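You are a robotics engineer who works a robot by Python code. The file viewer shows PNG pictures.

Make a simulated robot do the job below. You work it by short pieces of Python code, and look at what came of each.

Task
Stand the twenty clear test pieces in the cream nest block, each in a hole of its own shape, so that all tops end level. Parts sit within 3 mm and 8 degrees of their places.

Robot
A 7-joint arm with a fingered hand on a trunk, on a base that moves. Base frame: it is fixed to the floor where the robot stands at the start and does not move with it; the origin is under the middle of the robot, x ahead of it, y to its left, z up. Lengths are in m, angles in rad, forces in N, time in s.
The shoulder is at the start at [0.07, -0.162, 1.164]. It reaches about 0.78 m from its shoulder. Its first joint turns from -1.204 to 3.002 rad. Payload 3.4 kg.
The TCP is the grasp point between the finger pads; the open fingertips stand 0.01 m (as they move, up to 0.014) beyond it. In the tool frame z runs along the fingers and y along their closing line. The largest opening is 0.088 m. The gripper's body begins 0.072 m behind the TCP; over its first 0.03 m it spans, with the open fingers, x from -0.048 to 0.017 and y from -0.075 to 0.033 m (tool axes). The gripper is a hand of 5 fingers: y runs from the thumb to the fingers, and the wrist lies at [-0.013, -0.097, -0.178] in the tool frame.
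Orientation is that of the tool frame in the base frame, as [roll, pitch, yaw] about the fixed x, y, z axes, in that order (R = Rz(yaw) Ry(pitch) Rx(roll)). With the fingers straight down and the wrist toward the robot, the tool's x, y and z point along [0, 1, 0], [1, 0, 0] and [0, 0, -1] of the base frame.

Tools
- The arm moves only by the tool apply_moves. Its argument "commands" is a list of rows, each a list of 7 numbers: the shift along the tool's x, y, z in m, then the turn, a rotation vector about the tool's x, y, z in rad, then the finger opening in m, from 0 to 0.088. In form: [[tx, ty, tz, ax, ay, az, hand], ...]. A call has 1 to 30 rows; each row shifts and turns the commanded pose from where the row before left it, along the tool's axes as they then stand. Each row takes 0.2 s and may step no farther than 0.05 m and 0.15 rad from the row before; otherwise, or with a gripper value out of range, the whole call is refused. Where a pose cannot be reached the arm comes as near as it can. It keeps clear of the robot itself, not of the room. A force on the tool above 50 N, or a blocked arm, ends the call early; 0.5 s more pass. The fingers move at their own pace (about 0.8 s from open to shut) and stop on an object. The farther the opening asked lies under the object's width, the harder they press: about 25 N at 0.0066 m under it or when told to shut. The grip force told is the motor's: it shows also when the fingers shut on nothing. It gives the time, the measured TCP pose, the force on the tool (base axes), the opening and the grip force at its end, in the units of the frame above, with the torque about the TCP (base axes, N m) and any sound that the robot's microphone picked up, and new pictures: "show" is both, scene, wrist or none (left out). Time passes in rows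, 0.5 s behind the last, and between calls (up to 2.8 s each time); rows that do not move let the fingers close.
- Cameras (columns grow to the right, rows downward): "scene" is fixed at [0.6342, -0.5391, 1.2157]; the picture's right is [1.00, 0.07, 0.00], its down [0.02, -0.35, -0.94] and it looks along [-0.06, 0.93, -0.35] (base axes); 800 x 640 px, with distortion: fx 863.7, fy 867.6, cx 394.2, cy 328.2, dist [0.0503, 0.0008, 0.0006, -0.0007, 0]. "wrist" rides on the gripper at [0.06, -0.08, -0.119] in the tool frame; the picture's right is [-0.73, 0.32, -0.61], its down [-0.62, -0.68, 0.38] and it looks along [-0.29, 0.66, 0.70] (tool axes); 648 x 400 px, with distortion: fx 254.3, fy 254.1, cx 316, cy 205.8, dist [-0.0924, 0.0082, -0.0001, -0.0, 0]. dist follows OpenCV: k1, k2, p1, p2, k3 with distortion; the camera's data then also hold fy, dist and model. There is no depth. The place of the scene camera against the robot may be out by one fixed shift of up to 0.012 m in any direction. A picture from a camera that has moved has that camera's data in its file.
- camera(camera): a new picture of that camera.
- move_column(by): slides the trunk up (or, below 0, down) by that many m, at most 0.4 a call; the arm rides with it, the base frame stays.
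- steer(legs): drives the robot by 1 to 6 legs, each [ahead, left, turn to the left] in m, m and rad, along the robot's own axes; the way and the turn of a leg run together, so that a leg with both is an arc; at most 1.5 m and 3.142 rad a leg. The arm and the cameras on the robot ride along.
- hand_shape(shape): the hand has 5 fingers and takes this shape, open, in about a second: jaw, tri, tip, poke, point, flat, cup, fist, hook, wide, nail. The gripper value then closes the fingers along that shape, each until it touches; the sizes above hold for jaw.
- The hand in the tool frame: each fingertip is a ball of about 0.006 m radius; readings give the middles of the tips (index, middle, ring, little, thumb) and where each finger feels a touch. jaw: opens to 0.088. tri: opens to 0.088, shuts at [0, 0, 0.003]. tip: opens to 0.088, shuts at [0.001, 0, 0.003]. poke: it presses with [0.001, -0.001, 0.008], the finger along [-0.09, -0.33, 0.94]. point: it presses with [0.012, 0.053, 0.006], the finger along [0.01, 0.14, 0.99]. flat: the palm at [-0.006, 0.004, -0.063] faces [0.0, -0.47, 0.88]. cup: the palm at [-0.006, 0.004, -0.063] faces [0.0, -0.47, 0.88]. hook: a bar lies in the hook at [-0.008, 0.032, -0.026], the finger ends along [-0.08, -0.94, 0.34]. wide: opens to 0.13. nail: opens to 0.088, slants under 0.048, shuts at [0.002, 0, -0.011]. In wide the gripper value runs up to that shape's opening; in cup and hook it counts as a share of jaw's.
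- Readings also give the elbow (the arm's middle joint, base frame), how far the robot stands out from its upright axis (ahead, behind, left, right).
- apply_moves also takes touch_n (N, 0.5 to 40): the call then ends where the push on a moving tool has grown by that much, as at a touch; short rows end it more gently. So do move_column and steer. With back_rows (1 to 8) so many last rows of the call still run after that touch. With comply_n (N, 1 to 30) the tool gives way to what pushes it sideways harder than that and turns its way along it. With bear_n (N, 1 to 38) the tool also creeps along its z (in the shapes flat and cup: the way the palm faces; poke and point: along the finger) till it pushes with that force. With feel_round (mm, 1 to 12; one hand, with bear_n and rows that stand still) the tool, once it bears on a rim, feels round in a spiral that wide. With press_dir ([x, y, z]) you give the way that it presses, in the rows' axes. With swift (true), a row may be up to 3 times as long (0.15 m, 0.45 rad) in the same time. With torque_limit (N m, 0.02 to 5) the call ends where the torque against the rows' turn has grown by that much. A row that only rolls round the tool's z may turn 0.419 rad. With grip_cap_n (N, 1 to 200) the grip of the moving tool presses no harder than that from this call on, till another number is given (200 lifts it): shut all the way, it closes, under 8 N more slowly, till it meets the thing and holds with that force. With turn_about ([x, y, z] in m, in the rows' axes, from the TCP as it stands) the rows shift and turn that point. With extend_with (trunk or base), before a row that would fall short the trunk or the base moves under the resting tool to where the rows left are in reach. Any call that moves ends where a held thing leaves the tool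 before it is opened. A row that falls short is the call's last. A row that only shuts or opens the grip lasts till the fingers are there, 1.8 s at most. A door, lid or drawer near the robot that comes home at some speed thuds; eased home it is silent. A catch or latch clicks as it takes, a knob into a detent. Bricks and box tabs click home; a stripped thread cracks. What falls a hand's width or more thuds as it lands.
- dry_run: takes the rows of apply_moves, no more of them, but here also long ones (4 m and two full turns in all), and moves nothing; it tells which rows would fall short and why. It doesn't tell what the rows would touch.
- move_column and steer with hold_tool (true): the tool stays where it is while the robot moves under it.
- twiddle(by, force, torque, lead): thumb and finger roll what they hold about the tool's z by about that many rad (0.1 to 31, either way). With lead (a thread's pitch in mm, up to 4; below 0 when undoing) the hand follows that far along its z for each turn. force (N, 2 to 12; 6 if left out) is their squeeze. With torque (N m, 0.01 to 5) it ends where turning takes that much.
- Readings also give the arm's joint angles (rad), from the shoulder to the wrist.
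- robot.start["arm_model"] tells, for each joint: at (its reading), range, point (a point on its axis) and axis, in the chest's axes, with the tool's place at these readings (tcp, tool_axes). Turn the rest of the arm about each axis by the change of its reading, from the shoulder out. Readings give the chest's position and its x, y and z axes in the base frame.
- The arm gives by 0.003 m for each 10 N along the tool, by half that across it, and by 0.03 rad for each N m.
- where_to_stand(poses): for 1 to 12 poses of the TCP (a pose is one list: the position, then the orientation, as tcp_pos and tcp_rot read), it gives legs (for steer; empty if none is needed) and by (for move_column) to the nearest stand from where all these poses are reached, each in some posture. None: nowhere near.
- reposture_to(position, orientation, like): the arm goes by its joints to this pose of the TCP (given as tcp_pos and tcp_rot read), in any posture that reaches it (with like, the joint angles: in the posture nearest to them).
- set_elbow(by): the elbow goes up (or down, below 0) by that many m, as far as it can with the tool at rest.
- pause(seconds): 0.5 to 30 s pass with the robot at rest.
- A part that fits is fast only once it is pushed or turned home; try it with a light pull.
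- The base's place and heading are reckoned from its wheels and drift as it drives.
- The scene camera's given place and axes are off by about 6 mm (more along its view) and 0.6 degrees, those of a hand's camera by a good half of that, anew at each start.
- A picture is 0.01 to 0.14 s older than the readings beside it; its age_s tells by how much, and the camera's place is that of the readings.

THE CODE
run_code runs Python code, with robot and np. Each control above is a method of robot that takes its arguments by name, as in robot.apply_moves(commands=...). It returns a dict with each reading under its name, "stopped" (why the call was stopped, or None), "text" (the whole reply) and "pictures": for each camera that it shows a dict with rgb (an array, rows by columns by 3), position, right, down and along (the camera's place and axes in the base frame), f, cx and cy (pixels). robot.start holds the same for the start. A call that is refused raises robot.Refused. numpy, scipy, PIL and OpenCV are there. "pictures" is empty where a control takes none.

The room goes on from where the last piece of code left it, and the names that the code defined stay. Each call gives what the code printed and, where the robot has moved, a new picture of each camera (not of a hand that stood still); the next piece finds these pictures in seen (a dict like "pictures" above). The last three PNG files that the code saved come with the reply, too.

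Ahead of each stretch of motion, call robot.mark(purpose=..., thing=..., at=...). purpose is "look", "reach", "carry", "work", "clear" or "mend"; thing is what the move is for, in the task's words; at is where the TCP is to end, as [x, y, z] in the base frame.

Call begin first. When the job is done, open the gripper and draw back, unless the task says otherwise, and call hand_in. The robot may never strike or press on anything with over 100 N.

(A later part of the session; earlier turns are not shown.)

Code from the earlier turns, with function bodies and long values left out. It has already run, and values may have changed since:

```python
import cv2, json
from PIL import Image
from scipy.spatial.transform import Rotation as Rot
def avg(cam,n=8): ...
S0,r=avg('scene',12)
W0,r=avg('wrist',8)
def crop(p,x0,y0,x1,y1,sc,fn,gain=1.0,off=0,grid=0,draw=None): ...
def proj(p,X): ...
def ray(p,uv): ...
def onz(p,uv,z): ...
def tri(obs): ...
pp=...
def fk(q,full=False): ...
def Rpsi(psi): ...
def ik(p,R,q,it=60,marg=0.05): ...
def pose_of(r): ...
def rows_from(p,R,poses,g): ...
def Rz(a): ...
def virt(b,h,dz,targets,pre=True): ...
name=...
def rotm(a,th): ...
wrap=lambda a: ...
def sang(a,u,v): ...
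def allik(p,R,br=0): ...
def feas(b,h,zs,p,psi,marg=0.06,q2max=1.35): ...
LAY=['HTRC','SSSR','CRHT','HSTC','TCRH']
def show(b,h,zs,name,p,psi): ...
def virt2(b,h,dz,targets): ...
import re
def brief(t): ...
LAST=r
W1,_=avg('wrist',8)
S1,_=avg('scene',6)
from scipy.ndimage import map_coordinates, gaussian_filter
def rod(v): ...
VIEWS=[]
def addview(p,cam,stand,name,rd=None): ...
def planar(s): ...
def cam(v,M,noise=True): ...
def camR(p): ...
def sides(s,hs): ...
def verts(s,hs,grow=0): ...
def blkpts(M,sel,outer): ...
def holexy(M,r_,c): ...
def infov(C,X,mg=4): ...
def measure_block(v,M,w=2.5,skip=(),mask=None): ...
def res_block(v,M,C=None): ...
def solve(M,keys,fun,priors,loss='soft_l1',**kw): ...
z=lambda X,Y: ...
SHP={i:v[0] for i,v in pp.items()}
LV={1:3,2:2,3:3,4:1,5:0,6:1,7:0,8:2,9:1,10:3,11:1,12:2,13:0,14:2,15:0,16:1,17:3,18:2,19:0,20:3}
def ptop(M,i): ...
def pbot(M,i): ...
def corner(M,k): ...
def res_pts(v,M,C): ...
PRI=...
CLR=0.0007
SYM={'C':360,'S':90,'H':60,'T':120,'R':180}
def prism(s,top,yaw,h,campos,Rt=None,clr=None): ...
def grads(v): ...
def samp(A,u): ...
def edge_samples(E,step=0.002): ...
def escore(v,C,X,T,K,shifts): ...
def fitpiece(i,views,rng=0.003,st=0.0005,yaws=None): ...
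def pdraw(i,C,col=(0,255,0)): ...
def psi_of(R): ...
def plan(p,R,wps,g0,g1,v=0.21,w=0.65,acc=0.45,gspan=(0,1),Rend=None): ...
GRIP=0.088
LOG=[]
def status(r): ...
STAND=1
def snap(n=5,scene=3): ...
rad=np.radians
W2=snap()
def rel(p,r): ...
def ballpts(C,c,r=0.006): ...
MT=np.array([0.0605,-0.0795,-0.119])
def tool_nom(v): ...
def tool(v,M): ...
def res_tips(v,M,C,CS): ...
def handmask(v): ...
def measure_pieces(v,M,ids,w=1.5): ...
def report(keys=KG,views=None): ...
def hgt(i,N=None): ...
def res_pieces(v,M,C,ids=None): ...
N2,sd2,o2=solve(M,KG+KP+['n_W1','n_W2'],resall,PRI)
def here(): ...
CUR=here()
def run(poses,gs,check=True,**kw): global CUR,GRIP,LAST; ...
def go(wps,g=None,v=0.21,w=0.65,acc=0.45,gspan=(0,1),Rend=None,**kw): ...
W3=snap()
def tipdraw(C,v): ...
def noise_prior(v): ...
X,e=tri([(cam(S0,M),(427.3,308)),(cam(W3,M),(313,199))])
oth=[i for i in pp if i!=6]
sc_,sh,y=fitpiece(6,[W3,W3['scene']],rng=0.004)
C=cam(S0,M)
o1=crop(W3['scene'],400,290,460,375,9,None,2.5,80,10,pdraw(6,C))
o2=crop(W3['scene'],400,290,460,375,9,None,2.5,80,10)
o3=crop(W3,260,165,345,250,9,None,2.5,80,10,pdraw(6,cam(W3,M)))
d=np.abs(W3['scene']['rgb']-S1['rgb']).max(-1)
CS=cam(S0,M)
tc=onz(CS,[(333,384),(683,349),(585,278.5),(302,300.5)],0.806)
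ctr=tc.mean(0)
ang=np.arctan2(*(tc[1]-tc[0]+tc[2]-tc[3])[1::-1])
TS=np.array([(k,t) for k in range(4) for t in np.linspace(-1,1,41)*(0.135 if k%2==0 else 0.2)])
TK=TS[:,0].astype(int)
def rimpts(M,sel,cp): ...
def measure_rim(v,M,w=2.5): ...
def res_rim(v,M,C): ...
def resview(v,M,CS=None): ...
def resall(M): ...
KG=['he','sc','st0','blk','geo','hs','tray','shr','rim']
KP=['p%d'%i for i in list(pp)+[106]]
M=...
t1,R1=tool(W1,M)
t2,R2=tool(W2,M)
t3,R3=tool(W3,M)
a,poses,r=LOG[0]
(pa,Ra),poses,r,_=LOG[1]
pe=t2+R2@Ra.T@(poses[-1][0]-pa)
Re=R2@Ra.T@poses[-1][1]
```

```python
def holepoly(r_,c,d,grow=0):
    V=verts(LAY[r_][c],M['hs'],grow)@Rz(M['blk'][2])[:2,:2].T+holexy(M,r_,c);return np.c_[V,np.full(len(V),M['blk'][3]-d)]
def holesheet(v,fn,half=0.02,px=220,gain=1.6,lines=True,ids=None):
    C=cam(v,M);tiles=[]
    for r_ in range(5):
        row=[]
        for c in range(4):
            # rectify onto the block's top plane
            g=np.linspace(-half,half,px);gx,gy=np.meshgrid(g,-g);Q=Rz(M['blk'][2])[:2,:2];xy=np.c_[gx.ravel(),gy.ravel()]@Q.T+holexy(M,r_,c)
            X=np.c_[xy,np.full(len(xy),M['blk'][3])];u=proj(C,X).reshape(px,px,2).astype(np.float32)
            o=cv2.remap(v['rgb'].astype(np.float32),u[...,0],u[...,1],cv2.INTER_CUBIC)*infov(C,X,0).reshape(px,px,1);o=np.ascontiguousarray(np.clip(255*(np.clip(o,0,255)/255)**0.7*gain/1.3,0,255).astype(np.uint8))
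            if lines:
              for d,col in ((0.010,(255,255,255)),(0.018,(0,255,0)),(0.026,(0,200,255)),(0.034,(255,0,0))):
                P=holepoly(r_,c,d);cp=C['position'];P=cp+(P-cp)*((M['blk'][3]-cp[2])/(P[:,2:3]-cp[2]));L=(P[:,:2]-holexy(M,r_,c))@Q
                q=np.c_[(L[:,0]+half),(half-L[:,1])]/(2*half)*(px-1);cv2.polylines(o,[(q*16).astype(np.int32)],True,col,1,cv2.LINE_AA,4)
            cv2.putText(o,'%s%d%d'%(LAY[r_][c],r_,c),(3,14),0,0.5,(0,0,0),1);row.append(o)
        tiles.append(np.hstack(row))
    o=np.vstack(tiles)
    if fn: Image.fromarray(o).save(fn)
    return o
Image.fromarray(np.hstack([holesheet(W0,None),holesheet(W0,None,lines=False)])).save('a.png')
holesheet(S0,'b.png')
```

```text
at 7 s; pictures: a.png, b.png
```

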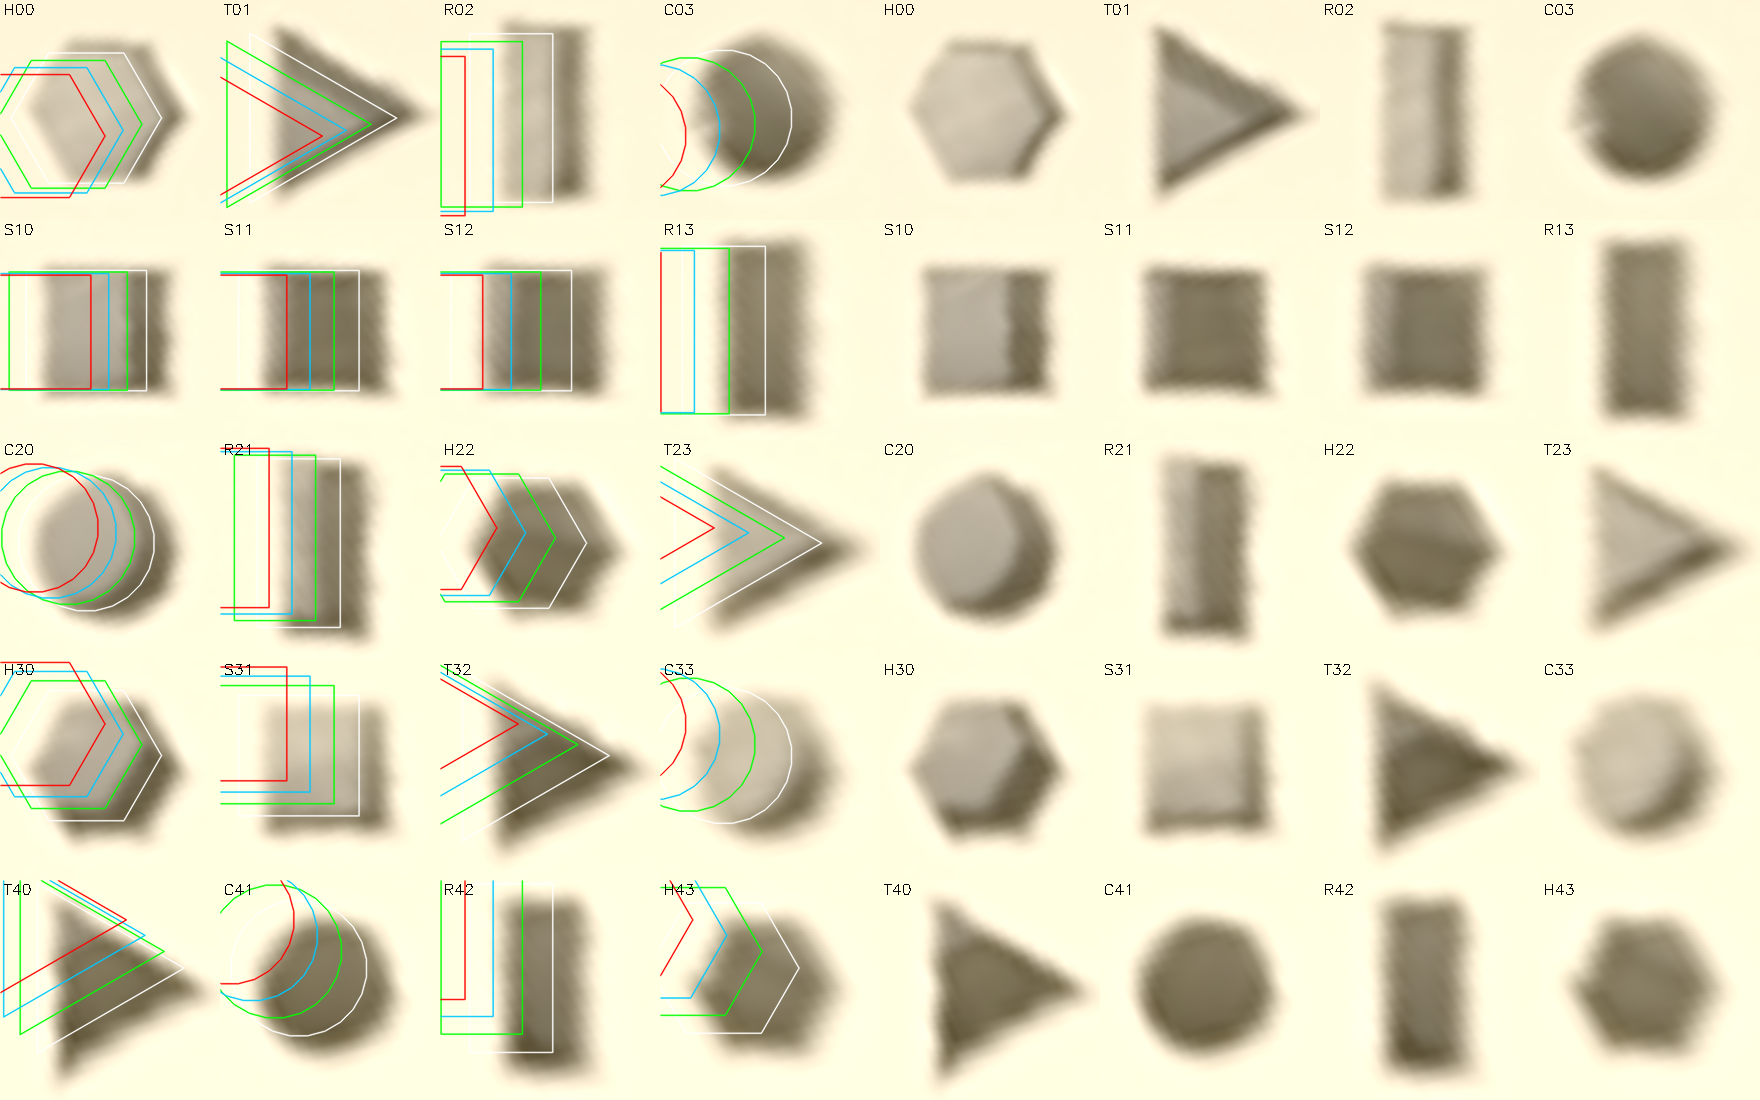

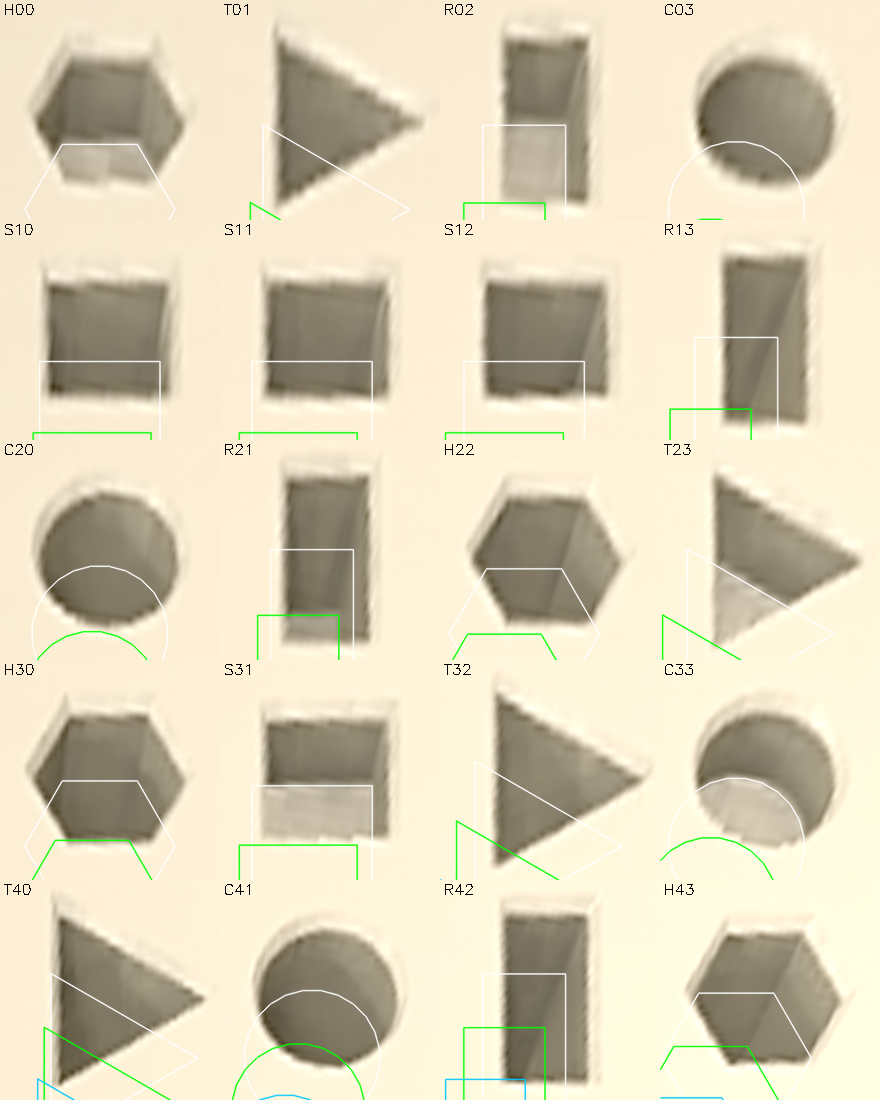

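```python
DEST={7:(0,0),6:(3,0),14:(4,3),17:(2,2),13:(2,3),9:(0,1),8:(3,2),10:(4,0),15:(0,2),16:(2,1),12:(4,2),1:(1,3),19:(3,3),4:(2,0),2:(0,3),20:(4,1),5:(3,1),11:(1,0),18:(1,2),3:(1,1)}
WID={'C':0.0225,'S':0.021,'H':0.0225,'T':0.019,'R':0.014}
def handballs(g):
    g=g*1e3;d=(g-44)/2
    ch=[[(0,-(g/2+7),3.5,6.5),(0,-34-.75*d,-13,9),(0,-37-.35*d,-45,10)],
        [(-7.4,g/2+6.5,3,6),(-8,41+.75*d,-8,6.5),(-9,49+.3*d,-33,7)],
        [(7.2,g/2+5,3.4,6),(8,33+.8*d,-9,6.5),(9,41+.3*d,-35,7)],
        [(-21,-5,-46,6),(-21,-1,-31,6.5),(-22,21,-31,6.5)],[(-31,-7,-52,6),(-31,-3,-37,6.5),(-33,19,-37,6.5)]]
    return np.vstack([np.linspace(c[k],c[k+1],6) for c in map(np.array,ch) for k in range(2)])*1e-3
def dist_prism(P,s,top,yaw):
    V=verts(s,M['hs'],-CLR)@Rz(yaw)[:2,:2].T+top[:2];A=V;B=np.roll(V,1,0);D=B-A
    t=np.clip(((P[:,None,:2]-A)*D).sum(-1)/(D*D).sum(-1),0,1);d=np.linalg.norm(P[:,None,:2]-(A+t[...,None]*D),axis=-1).min(1)
    cr=D[None,:,0]*(P[:,None,1]-A[:,1])-D[None,:,1]*(P[:,None,0]-A[:,0]);ins=(cr>0).all(1)|(cr<0).all(1)
    return np.hypot(np.where(ins,0,d),np.maximum(P[:,2]-top[2],0))
PLACED={}
def obstacles(skip=None,left=None,placed=None):
    placed=PLACED if placed is None else placed
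    left=[i for i in pp if i not in placed] if left is None else left
    return [(i,SHP[i],ptop(M,i),M['p%d'%i][2]) for i in left if i!=skip]+[(i,SHP[i],np.r_[holexy(M,*DEST[i]),M['blk'][3]+0.038],M['blk'][2]) for i in placed if i!=skip]
def clearance(p,R,g,obs):
    B=handballs(g);P=B[:,:3]@R.T+p;best=(1,None)
    for i,s,top,yaw in obs:
        if np.linalg.norm(top[:2]-p[:2])<0.1:
            d=(dist_prism(P,s,top,yaw)-B[:,3]).min()
            if d<best[0]: best=(d,i)
    return best
def grasp_psis(i):
    s=SHP[i];y=np.degrees(M['p%d'%i][2])
    L={'C':np.arange(0,360,15.),'S':y+np.arange(0,360,90),'H':y+30+np.arange(0,360,60),'T':y+np.arange(0,360,120),'R':y+np.array([0,180])}[s]
    return sorted((a+110)%360-110 for a in L)
bA=np.array(LAST['robot x, y, heading'])
GD=0.010
for i in pp:
    out=[]
    for a in grasp_psis(i):
        p=ptop(M,i)-[0,0,GD];f=[int(feas(bA,rad(hd),1.164,p,a).sum()) for hd in (23,45,65)]
        if max(f):
            c,j=clearance(p,Rpsi(rad(a)),WID[SHP[i]]+0.014,obstacles(i));out.append('%d:%s c%.0f(%s)'%(a,'/'.join(map(str,f)),min(c*1e3,99),j))
    print(i,SHP[i],DEST[i],'  '.join(out[::2] if SHP[i]=='C' else out))
```

```text
1 R (1, 3) -23:0/2/0 c14(4)  156:7/11/12 c18(4)
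2 C (0, 3) -30:0/1/0 c1(3)  0:4/2/0 c11(3)  30:10/4/0 c15(3)  60:18/12/9 c2(1)  90:19/16/11 c-6(1)  120:17/16/15 c2(3)  150:12/13/11 c9(3)  180:2/9/8 c16(1)  210:0/3/5 c22(4)  240:0/0/1 c7(1)
3 S (1, 1) -20:4/1/0 c18(5)  69:18/14/8 c20(2)  159:9/11/8 c10(2)  249:0/0/2 c26(2)
4 C (2, 0) -105:0/0/1 c18(1)  -30:0/2/0 c11(1)  0:6/4/0 c13(1)  30:14/8/5 c19(2)  60:20/16/15 c23(8)  90:22/17/18 c27(1)  120:17/17/16 c11(1)  150:0/11/12 c2(1)  180:0/0/6 c1(1)
5 S (3, 1) -21:4/1/0 c-2(9)  68:18/14/12 c11(9)  158:6/9/7 c-7(9)  248:0/0/7 c7(3)
6 H (3, 0) -88:0/0/7 c-6(9)  -28:3/0/3 c9(5)  31:14/10/15 c-7(9)  91:19/17/15 c-6(9)  151:7/9/1 c2(5)  211:0/0/3 c-5(9)
7 H (0, 0) -69:0/0/7 c0(6)  -9:4/1/7 c28(12)  50:16/17/17 c12(6)  110:15/15/7 c-7(6)  170:0/4/1 c13(6)  230:0/3/8 c18(6)
8 T (3, 2) 22:23/12/9 c20(10)  142:0/0/11 c17(10)
9 T (0, 1) -75:0/0/6 c-4(6)  44:18/14/16 c-8(6)  164:0/6/5 c-1(5)
10 T (4, 0) -13:7/5/6 c11(11)  106:0/22/20 c1(11)
11 S (1, 0) -83:0/0/4 c-9(10)  6:13/8/12 c12(14)  96:24/25/21 c-7(10)
12 R (4, 2) -18:7/4/19 c45(7)
13 T (2, 3) -42:0/0/15 c22(15)  77:0/56/38 c-6(15)
14 H (4, 3) -64:0/0/11 c10(16)  -4:20/12/26 c8(17)  55:35/31/24 c17(17)  115:0/13/15 c14(16)
15 R (0, 2) 
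16 R (2, 1) 37:36/39/26 c10(18)
17 H (2, 2) -53:0/0/14 c19(18)  6:0/54/38 c13(14)  66:0/56/34 c23(16)
18 S (1, 2) -33:0/28/25 c10(16)  56:0/47/27 c26(16)
19 C (3, 3) 0:0/0/57 c18(17)  30:0/0/57 c17(17)
20 C (4, 1) -15:0/0/56 c27(18)  15:0/0/57 c25(18)  45:0/0/57 c36(18)
at 7 s; pictures: none, as the robot has not moved
```

```python
CUR=tool(W3,M)
def seqdry(segs,start=None,step=3):
    p,R=start or CUR;poses=[]
    for wps in segs:
        ps,_=plan(p,R,wps,0,0);ps=ps[step-1:-1:step]+[ps[-1]];poses+=ps;p,R=ps[-1]
    if len(poses)>30: return seqdry(segs,start,step+1)
    t=robot.dry_run(commands=rows_from(*(start or CUR),poses,0.03))['text']
    if t.startswith('every'): return 'ok'
    k=int(re.search(r'\(row (\d+)',t).group(1));return t.split('\n')[0][:170]+' at %s psi %.0f'%(poses[k-1][0].round(3),np.degrees(psi_of(poses[k-1][1])))
def shoulder():
    x,y,h=LAST['robot x, y, heading'];return np.array([x,y])+Rz(h)[:2,:2]@[0.069,-0.16]
def via(a,b,z,rmin=0.43):
    sh=shoulder();u,v=a[:2]-sh,b[:2]-sh;an=(np.arctan2(u[1],u[0])+np.arctan2(v[1],v[0]))/2
    r=max(rmin+0.04,np.linalg.norm(u+v)/2);return np.r_[sh+r*np.array([np.cos(an),np.sin(an)]),z]
def carry_wps(i,p,psi,hp,psih,zc=None):
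    ztop=max([ptop(M,j)[2] for j in pp if j not in PLACED and j!=i]+[M['blk'][3]+0.038]);zc=zc or ztop+hgt(i)-GD+0.022
    return [(np.r_[p[:2],zc-0.012],psi),(np.r_[p[:2],zc+0.006],psi),(via(p,hp,zc+0.006),(psi+psih)/2),(np.r_[hp[:2],zc+0.006],psih),(hp,psih)]
def trial(i,a,ah):
    p=ptop(M,i)-[0,0,GD];h=np.r_[holexy(M,*DEST[i]),M['blk'][3]+0.038-GD]
    return seqdry([[(p+[0,0,0.035],rad(a))],[(p,rad(a))],carry_wps(i,p,rad(a),h+[0,0,0.04],rad(ah)),[(h,rad(ah))]])
for i,a,ah in ((6,-28.5,-16.7),(6,-28.5,43.3),(7,50,-76.7),(7,50,-16.7),(7,-9.5,-76.7),(7,50,103.3)): print(i,a,ah,trial(i,a,ah))
```

```text
6 -28.5 -16.7 ok
6 -28.5 43.3 ok
7 50 -76.7 would fall short: row 9, 10, 11, 12 (row 9: joint 3, 6 at its end (1 is at the shoulder); short by 0.036 m and 0.192 rad; another posture of the arm reaches the last pose at [0.586 0.21  0.938] psi -56
7 50 -16.7 would fall short: row 7, 8, 9 (row 7: joint 3, 4, 6 at its end (1 is at the shoulder); short by 0.01 m and 0.017 rad; the last pose is in reach with the trunk moved by 0. at [0.557 0.185 0.932] psi -12
7 -9.5 -76.7 would fall short: row 8, 9, 10 (row 8: joint 3, 6 at its end (1 is at the shoulder); short by 0.088 m and 0.244 rad; another posture of the arm reaches the last pose; wit at [0.557 0.185 0.932] psi -72
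7 50 103.3 ok
at 7 s; pictures: scene, wrist
```

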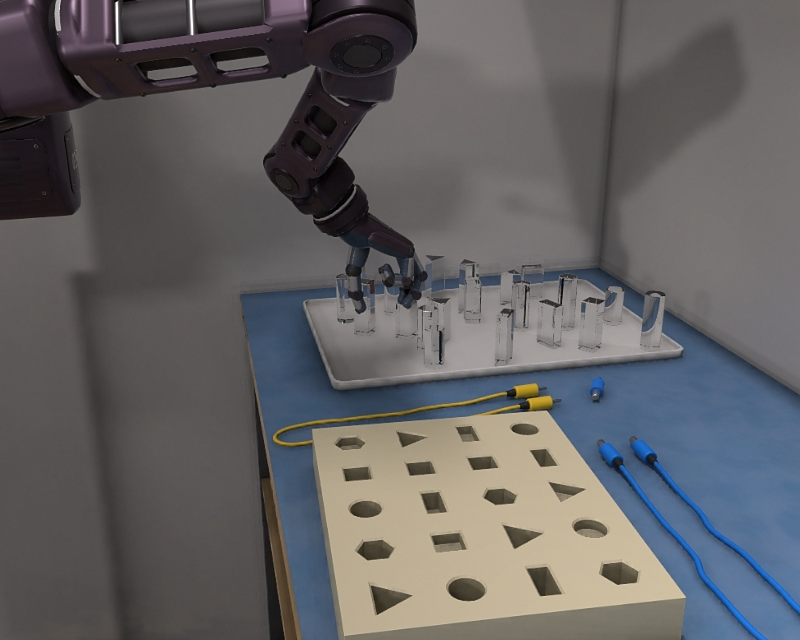

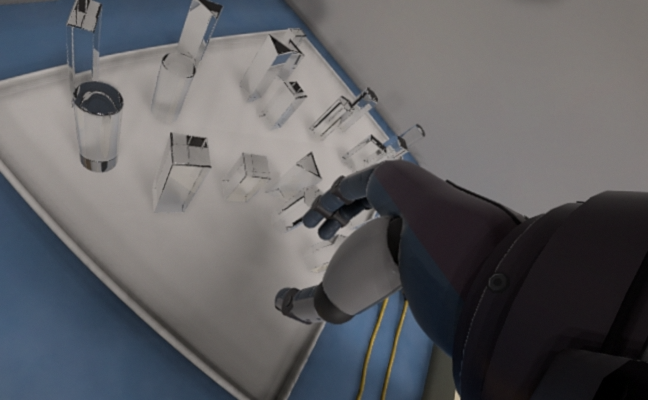

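```python
def locate(v,ids=None,skip=(),verbose=True,first=4,loose=1):
    global M,CUR
    k='n_'+v['name'];pr=noise_prior(v);PRI[k]=(pr[0],pr[1]*loose);M[k]=pr[0].copy()
    if 'mask' not in v: v['mask']=handmask(v)
    v['ids']=[i for i in pp if i not in PLACED and i!=HELD] if ids is None else ids
    sk=list(skip)+[DEST[i][0]*4+DEST[i][1] for i in PLACED]
    for w in (first,2.5,1.5):
        a=measure_block(v,M,max(w,2),skip=sk,mask=v['mask']);b=measure_rim(v,M,max(w,2));c=measure_pieces(v,M,v['ids'],w)
        M,s_,o=solve(M,[k],lambda N:resview(v,N),PRI,loss='cauchy' if w<3 else 'soft_l1')
    CUR=tool(v,M)
    if verbose: print(v['name'],'edges',a,b,c,'rms %.2f'%np.sqrt(np.mean(resview(v,M)**2)),'n',np.round(M[k]*1e3,1),'sd',np.round(s_[k]*1e3,1),'tcp',CUR[0],'psi %.2f'%np.degrees(psi_of(CUR[1])),'zaxis',CUR[1][:2,2])
    if verbose and LOG: q=LOG[-1][1][-1];print('    vs aim mm',np.round((CUR[0]-q[0])*1e3,1),'mrad',np.round(Rot.from_matrix(CUR[1]@q[1].T).as_rotvec()*1e3,1))
def refine(i,views):
    global M
    k='p%d'%i;old=M[k].copy()
    for it in range(2):
        for v in views:
            pe=v.get('pe',{});measure_pieces(v,M,[i]);pe.update(v['pe']);v['pe']=pe
        M,s_,o=solve(M,[k],lambda N:np.concatenate([res_pieces(v,N,cam(v,N),[i]) for v in views])/0.7,{k:(old,np.array([.003,.003,.1]))},loss='cauchy')
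    print('piece',i,M[k][:2],'yaw %.1f'%np.degrees(M[k][2]),'change',np.round((M[k]-old)*[1e3,1e3,57.3],1),'sd',np.round(s_[k]*[1e3,1e3,57.3],1))
HELD=None
def run(poses,gs,check=True,**kw):
    global LAST,GRIP,CUR
    rows=rows_from(*CUR,poses,gs)
    if check:
        t=robot.dry_run(commands=rows)['text']
        if not t.startswith('every'): raise RuntimeError(t)
    r=robot.apply_moves(commands=rows,**kw);LAST=r;GRIP=float(np.atleast_1d(gs)[-1]);old=CUR;h=here();CUR=poses[-1] if not r['stopped'] else h;LOG.append((old,poses,r,h));status(r)
    return r
def pathclear(poses,gs,skip=None):
    obs=obstacles(skip);return min((clearance(p,R,g,obs) for (p,R),g in zip(poses,np.broadcast_to(gs,len(poses)))),key=lambda x:x[0])
def go(wps,g=None,v=0.21,w=0.65,acc=0.45,gspan=(0,1),Rend=None,skip=None,minclr=0.003,**kw):
    poses,gs=plan(*CUR,wps,GRIP,GRIP if g is None else g,v,w,acc,gspan,Rend);c=pathclear(poses,gs,skip if skip else HELD);print('rows',len(poses),'clearance %.1f mm'%(c[0]*1e3),c[1])
    if c[0]<minclr: raise RuntimeError('too close')
    return run(poses,gs,**kw)
def lookpiece(v,i,fn='a.png'):
    C=cam(v,M);u=proj(C,ptop(M,i)-[0,0,0.02])[0];a=[u[0]-60,u[1]-55,u[0]+60,u[1]+55]
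    o1=crop(v,*a,5.5,None,1.7,30,10,pdraw(i,C)+tipdraw(C,v));o2=crop(v,*a,5.5,None,2.0,60,0)
    C=cam(S0,M);u=proj(C,ptop(M,i)-[0,0,0.01])[0];o3=crop(v['scene'],u[0]-45,u[1]-50,u[0]+45,u[1]+50,6.05,None,1.7,20,10,pdraw(i,C)+tipdraw(C,v))
    h=min(o1.shape[0],o3.shape[0]);Image.fromarray(np.hstack([o1[:h],o2[:h],o3[:h]])).save(fn)
robot.mark(purpose='reach',thing='hexagonal test piece, 56 mm',at=[float(x) for x in ptop(M,6)-[0,0,GD]])
go([(ptop(M,6)+[0,0,0.02],rad(-28.5))],g=0.038)
W4=snap();locate(W4);refine(6,[W4,W3,W4['scene'],W3['scene']][:2]+[W3['scene']]);lookpiece(W4,6)
```

```text
rows 10 clearance 10.5 mm 6
t 10.4 stop None p [0.5948 0.4859 0.8779] psi -28.41 z-axis [-0.0044  0.0035] F [-1.3, -1.1, -0.1] M [0.01, -0.01, -0.01] open 0.0382 gf 0.2 q [1.815, 0.073, -2.304, 1.639, 1.344, -1.339, 2.503] chestz 1.1639
    ["joints allow a turn about the tool's z of: [0.698, -1.745]"]
W4 edges 0 26 667 rms 0.84 n [ 1.5 -0.4 -1.8  2.9 -0.2  1.9] sd [0.1 0.2 0.1 0.8 0.7 0.4] tcp [0.5963 0.4876 0.8751] psi -28.28 zaxis [-0.0057  0.0054]
    vs aim mm [1.4 1.  0. ] mrad [5.4 5.7 3.9]
piece 6 [0.5953 0.4862] yaw 0.4 change [ 0.4 -0.4 -1.1] sd [0.1 0.2 1.3]
at 10 s; pictures: scene, wrist, a.png
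```

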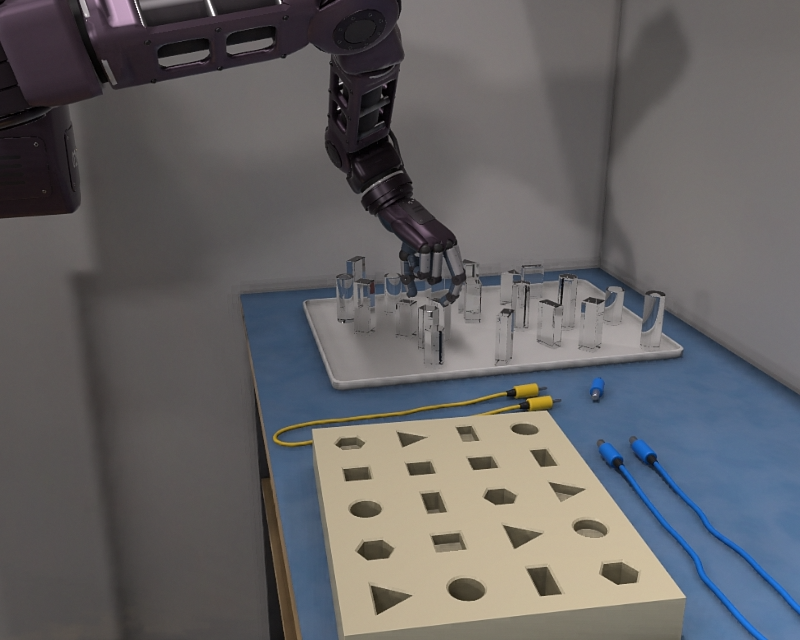

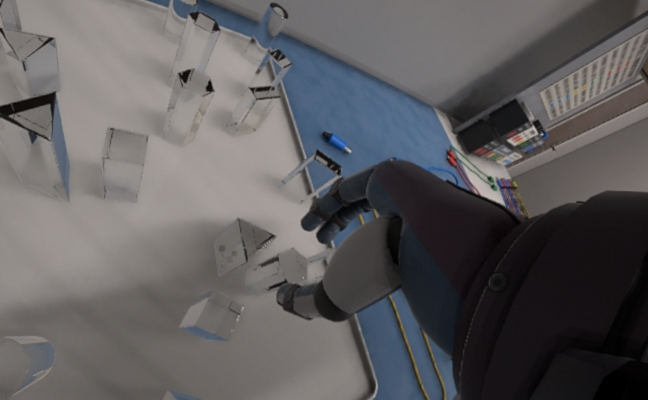

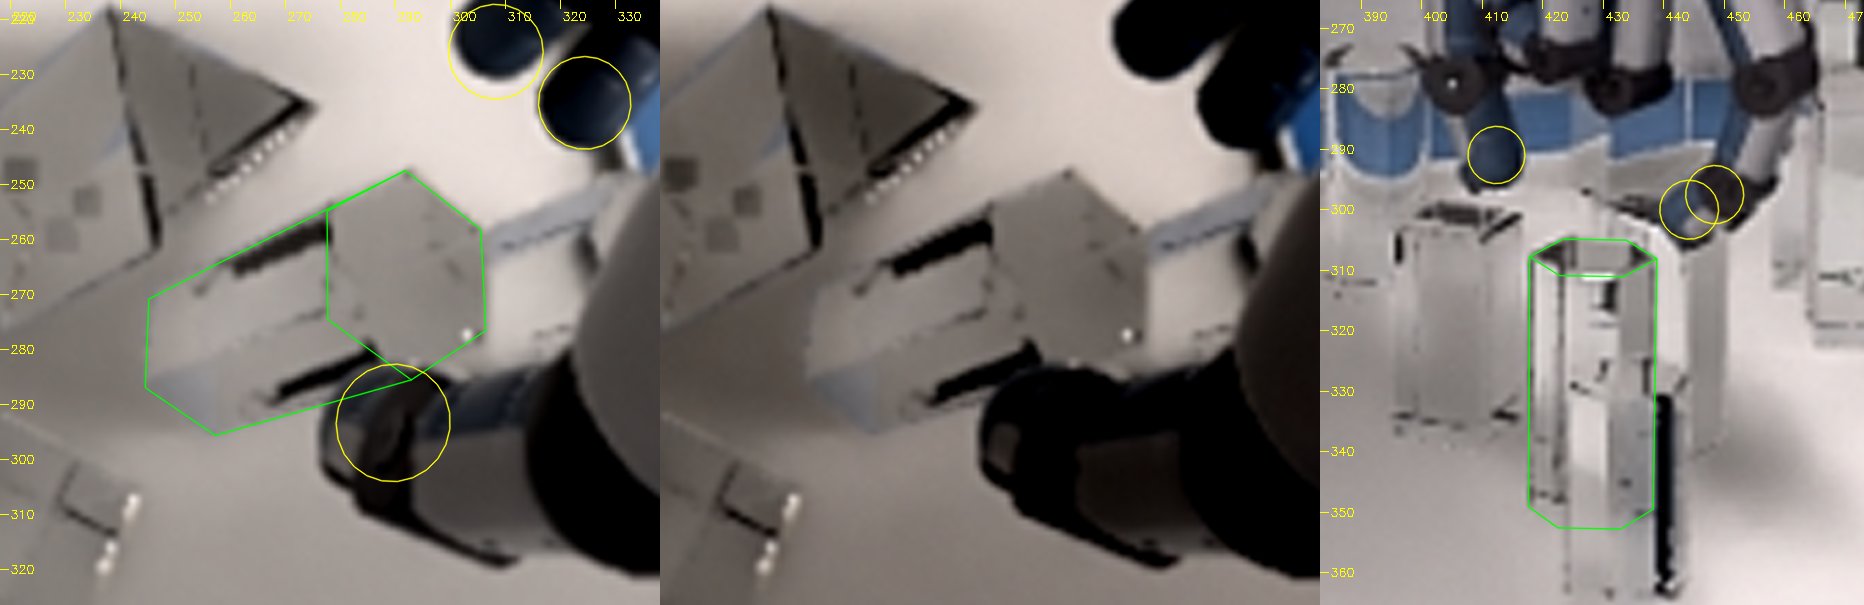

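```python
ps=M['p6'][2]-rad(30);gp=ptop(M,6)-[0,0,GD]
go([(gp,ps)],v=0.08,acc=0.2,skip=6)
W5=snap();locate(W5);lookpiece(W5,6,'a.png');print(LAST['fingertips'])
```

```text
rows 3 clearance 8.8 mm 5
t 11.3 stop None p [0.5944 0.4837 0.8475] psi -29.78 z-axis [-0.0001 -0.0034] F [0.9, -0.2, -0.6] M [0.03, 0.03, -0.03] open 0.0382 gf 0.0 q [1.738, 0.052, -2.328, 1.592, 1.307, -1.335, 2.545] chestz 1.1639
    ["joints allow a turn about the tool's z of: [0.698, -1.745]"]
W5 edges 0 23 492 rms 0.84 n [ 1.5 -1.2 -2.7  3.4 -1.3  3. ] sd [0.1 0.2 0.1 0.8 0.7 0.5] tcp [0.5949 0.4849 0.844 ] psi -29.67 zaxis [ 0.0001 -0.0022]
    vs aim mm [-0.5 -1.3 -1.1] mrad [-2.2 -0.1 -0.4]
[[0.0067, 0.0238, 0.0042], [-0.0072, 0.0255, 0.0031], [-0.021, -0.0054, -0.0462], [-0.031, -0.0081, -0.0504], [0.0001, -0.0246, 0.0022]]
at 11 s; pictures: scene, wrist, a.png
```

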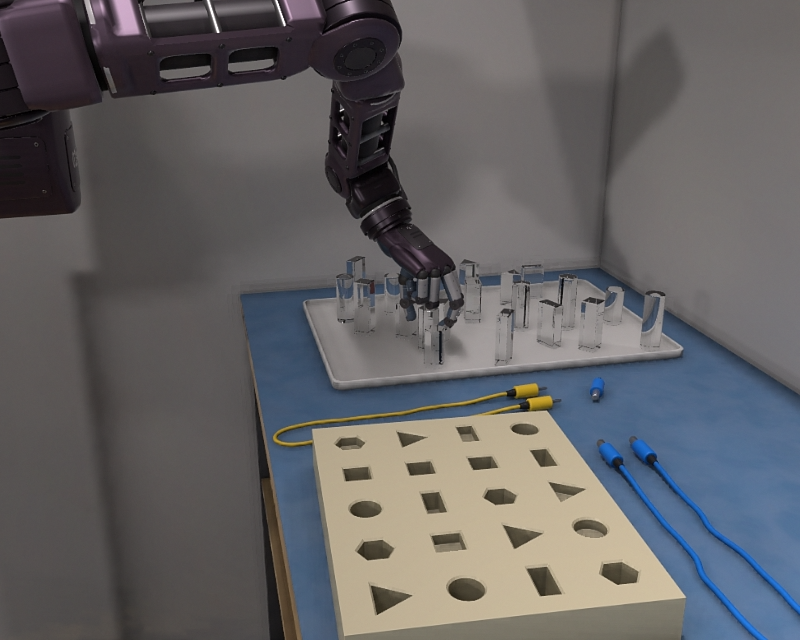

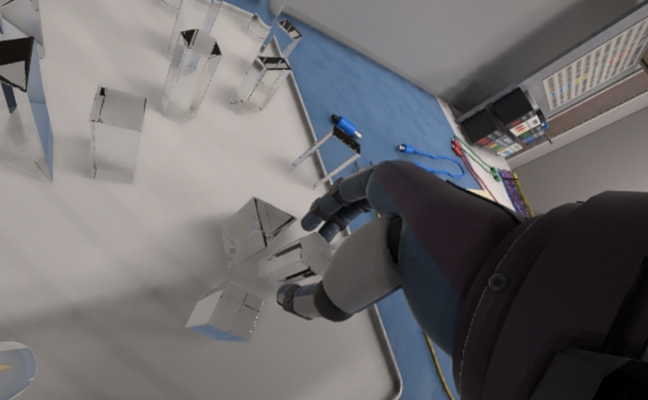

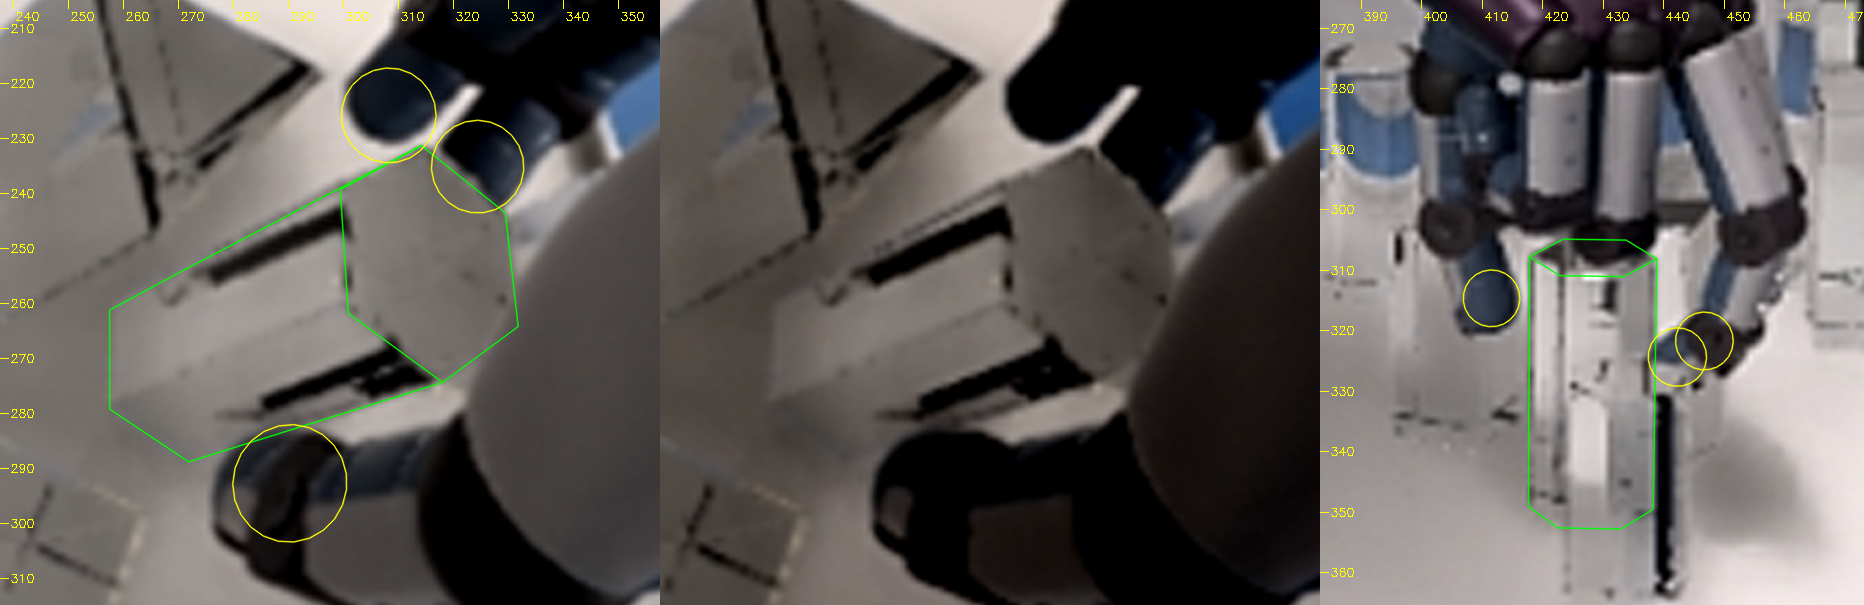

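```python
tgt=(np.r_[gp[:2],CUR[0][2]],Rpsi(ps))
r=run([tgt,tgt],[0.03,0.0],grip_cap_n=10);print(r['fingertips'])
W6=snap();locate(W6,ids=[i for i in pp if i!=6]);lookpiece(W6,6,'a.png')
```

```text
t 12.8 stop None p [0.5934 0.4852 0.8478] psi -29.78 z-axis [-0.0001 -0.0034] F [0.2, 0.0, 0.2] M [-0.01, 0.01, -0.04] open 0.0185 gf 6.8 q [1.737, 0.049, -2.327, 1.581, 1.307, -1.335, 2.538] chestz 1.1639
    ['touch: [[0.004, 0.0115, 0.0034], [-0.0076, 0.0102, 0.0038], -, -, [0.0005, -0.0129, 0.002]]', "joints allow a turn about the tool's z of: [0.698, -1.745]"]
[[0.0068, 0.0123, 0.0032], [-0.0067, 0.0141, 0.0028], [-0.0211, -0.0064, -0.048], [-0.0303, -0.0066, -0.0532], [0.0001, -0.0168, 0.0019]]
W6 edges 0 24 458 rms 0.84 n [ 1.5  0.  -2.2  2.  -1.7  2.8] sd [0.1 0.2 0.1 0.8 0.7 0.5] tcp [0.5959 0.4867 0.8441] psi -29.62 zaxis [ 0.0008 -0.0024]
    vs aim mm [0.5 0.5 0.1] mrad [-2.4 -0.8  0.3]
at 13 s; pictures: scene, wrist, a.png
```

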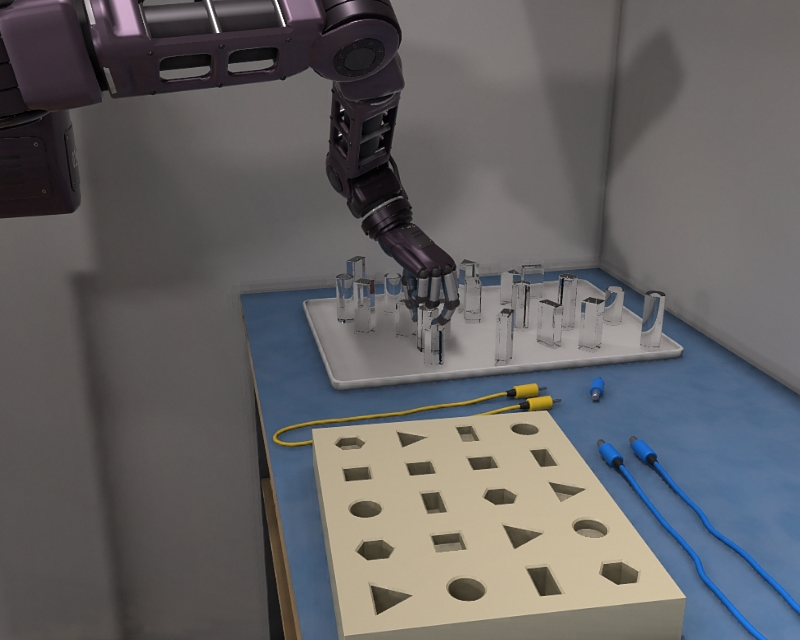

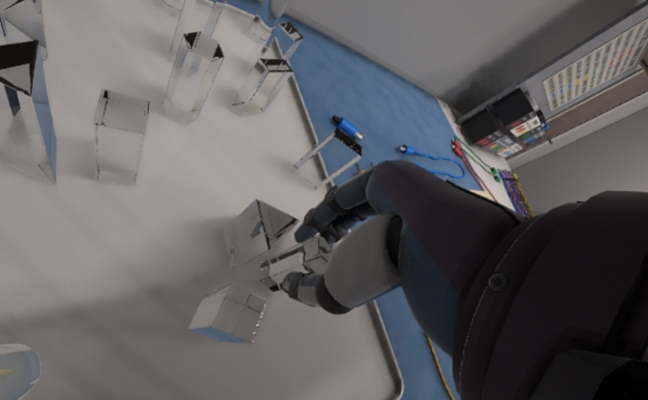

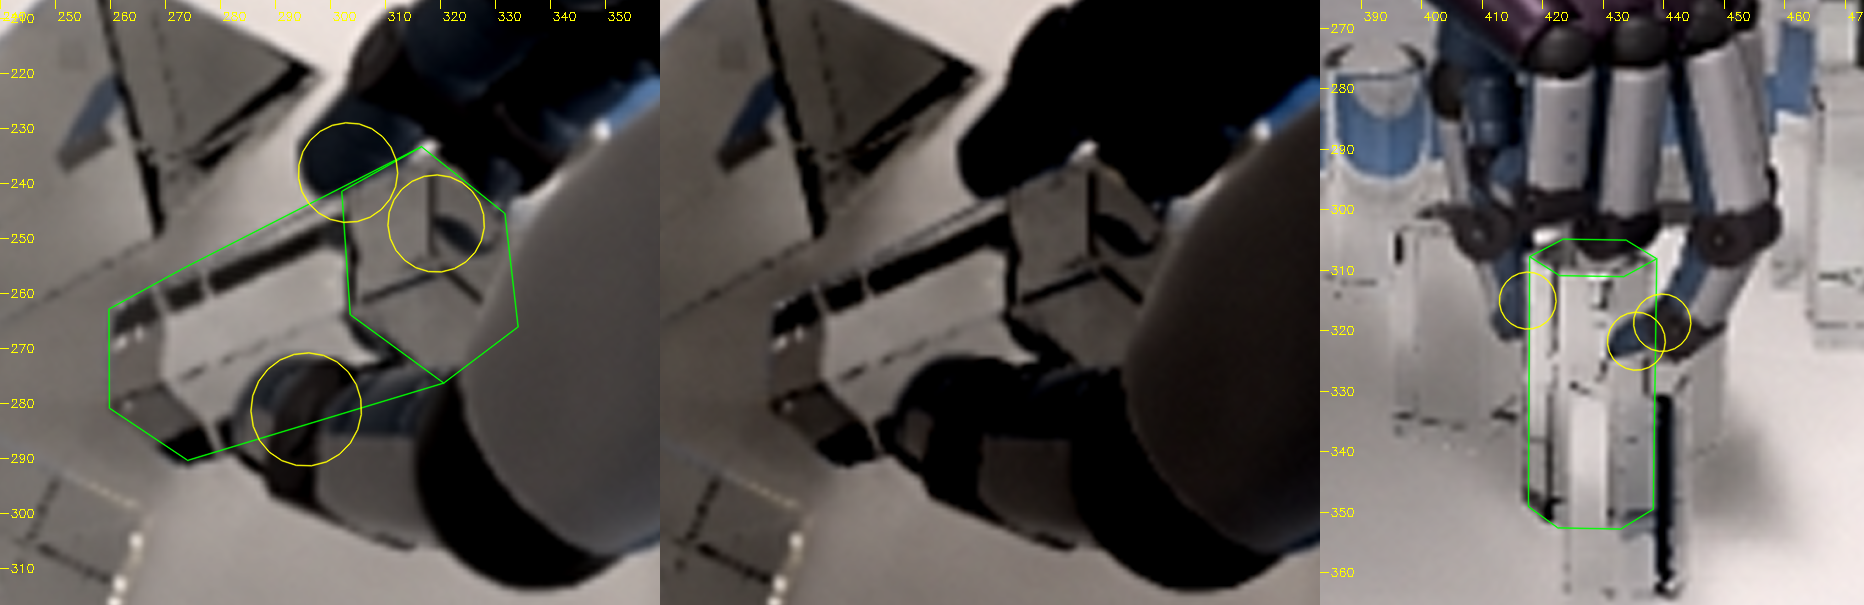

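```python
def set_held(i):
    global HELD,INH
    HELD=i;t,R=CUR;INH=(R.T@(ptop(M,i)-t),R.T@Rz(M['p%d'%i][2]))   # top centre and axes in the tool frame
def held_world(T=None):
    t,R=T or CUR;return t+R@INH[0],R@INH[1]
def heldclear(poses):
    V=verts(SHP[HELD],M['hs'],-CLR);V=np.vstack([V,(V+np.roll(V,1,0))/2]);obs=obstacles(HELD);best=(1,None)
    for k in range(len(poses)):
      for f in (0.33,0.67,1):
        T=poses[k] if k==0 else (poses[k-1][0]*(1-f)+poses[k][0]*f,poses[k][1])
        top,Q=held_world(T);P=np.c_[V,np.full(len(V),-hgt(HELD))]@Q.T+top
        for i,s,tp,yaw in obs:
            if np.linalg.norm(tp[:2]-top[:2])<0.08:
                d=dist_prism(P,s,tp,yaw).min()
                if d<best[0]: best=(d,i)
    return best
def hole_target(i,psi_near,gap):
    """tool pose that holds the piece upright with its foot `gap` over the block"""
    s=SHP[i];best=None
    for y in (np.radians(np.arange(0,360,.25)) if s=='C' else M['blk'][2]+np.radians(np.arange(0,360,SYM[s]))):
        R=Rz(y)@INH[1].T;e=abs(wrap(psi_of(R)-psi_near))
        if best is None or e<best[0]: best=(e,R)
    R=best[1];top=np.r_[holexy(M,*DEST[i]),M['blk'][3]+gap+hgt(i)];return top-R@INH[0],R
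def rend(R): return Rot.from_matrix(R@Rpsi(psi_of(R)).T).as_rotvec()
def carry(i,psih,gap=0.008,zc=None,wps=None,**kw):
    hp,R=hole_target(i,rad(psih),gap);ph=rad(psih)+wrap(psi_of(R)-rad(psih))
    robot.mark(purpose='carry',thing=name(i),at=[float(x) for x in hole_target(i,rad(psih),-(hgt(i)-0.038))[0]])
    wps=wps or carry_wps(i,CUR[0],psi_of(CUR[1]),hp,ph,zc)
    poses,gs=plan(*CUR,wps,0,0,Rend=rend(R));c=pathclear(poses,WID[SHP[i]],i);c2=heldclear(poses);print('rows',len(poses),'clear hand',c,'piece',c2)
    if min(c[0],c2[0])<0.003: raise RuntimeError('too close')
    return run(poses,gs,**kw)
def name(i): return '%s clear test piece, %d mm'%({'C':'round','S':'square','H':'hexagonal','T':'triangular','R':'rectangular'}[SHP[i]],48+8*LV[i])
set_held(6);print(INH)
carry(6,-16.7)
W7=snap(6,4);locate(W7,skip=[12])
def hdraw(C,pose=None,col=(0,255,0),inner=False):
    top,Q=pose or held_world();return [(proj(C,[A,B]),col,False) for A,B,k in prism(SHP[HELD],top,0,hgt(HELD),C['position'],Q) if inner or k!=3]
def lookheld(v,pose=None,fn='a.png',gain=1.5):
    top,Q=pose or held_world();mid=top-Q[:,2]*hgt(HELD)*0.65;hp=holepoly(*DEST[HELD],M['geo'][4])
    C=cam(v,M);u=proj(C,mid)[0];a=[u[0]-55,u[1]-45,u[0]+55,u[1]+45]
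    o1=crop(v,*a,7,None,gain,10,10,hdraw(C,pose)+[(proj(C,hp),(255,0,0),True)]);o2=crop(v,*a,7,None,gain,10,0)
    C=cam(S0,M);u=proj(C,mid)[0];a=[u[0]-55,u[1]-62,u[0]+55,u[1]+48]
    o3=crop(v['scene'],*a,7,None,gain,10,10,hdraw(C,pose)+[(proj(C,hp),(255,0,0),True)]);o4=crop(v['scene'],*a,7,None,gain,10,0)
    Image.fromarray(np.vstack([np.hstack([o1[:,:769],o2[:,:769]]),np.hstack([o3[:,:769],o4[:,:769]])])).save(fn)
lookheld(W7);holesheet(W7,'b.png')
```

```text
(array([-0.0007, -0.0002, -0.011 ]), array([[ 0.4997,  0.8662, -0.0017],
       [ 0.8662, -0.4997,  0.0019],
       [ 0.0008, -0.0024, -1.    ]]))
rows 18 clear hand (np.float64(0.008123095952410155), 9) piece (np.float64(0.010330736815257558), 9)
t 17.7 stop None p [0.5679 0.0006 0.8915] psi -17.29 z-axis [ 0.0029 -0.0061] F [0.8, 0.1, -0.7] M [0.01, 0.01, 0.01] open 0.0167 gf 10.1 q [1.733, 2.012, -2.049, 2.211, 0.693, -1.028, 1.183] chestz 1.1646
    ['touch: [[0.0048, 0.0103, 0.0024], [-0.0075, 0.0111, 0.0024], -, -, [-0.0014, -0.0123, 0.0022]]', "joints allow a turn about the tool's z of: [0.524, -0.698]"]
W7 edges 289 0 0 rms 1.06 n [-0.2 -8.5 -1.5 -2.8  1.9 -3.2] sd [0.2 0.3 0.2 0.9 1.  0.8] tcp [ 0.5679 -0.0065  0.8901] psi -17.43 zaxis [ 0.0024 -0.0114]
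    vs aim mm [-4.1 -7.4  1.3] mrad [ -9.2  -1.2 -12.6]
at 18 s; pictures: scene, wrist, a.png, b.png
```

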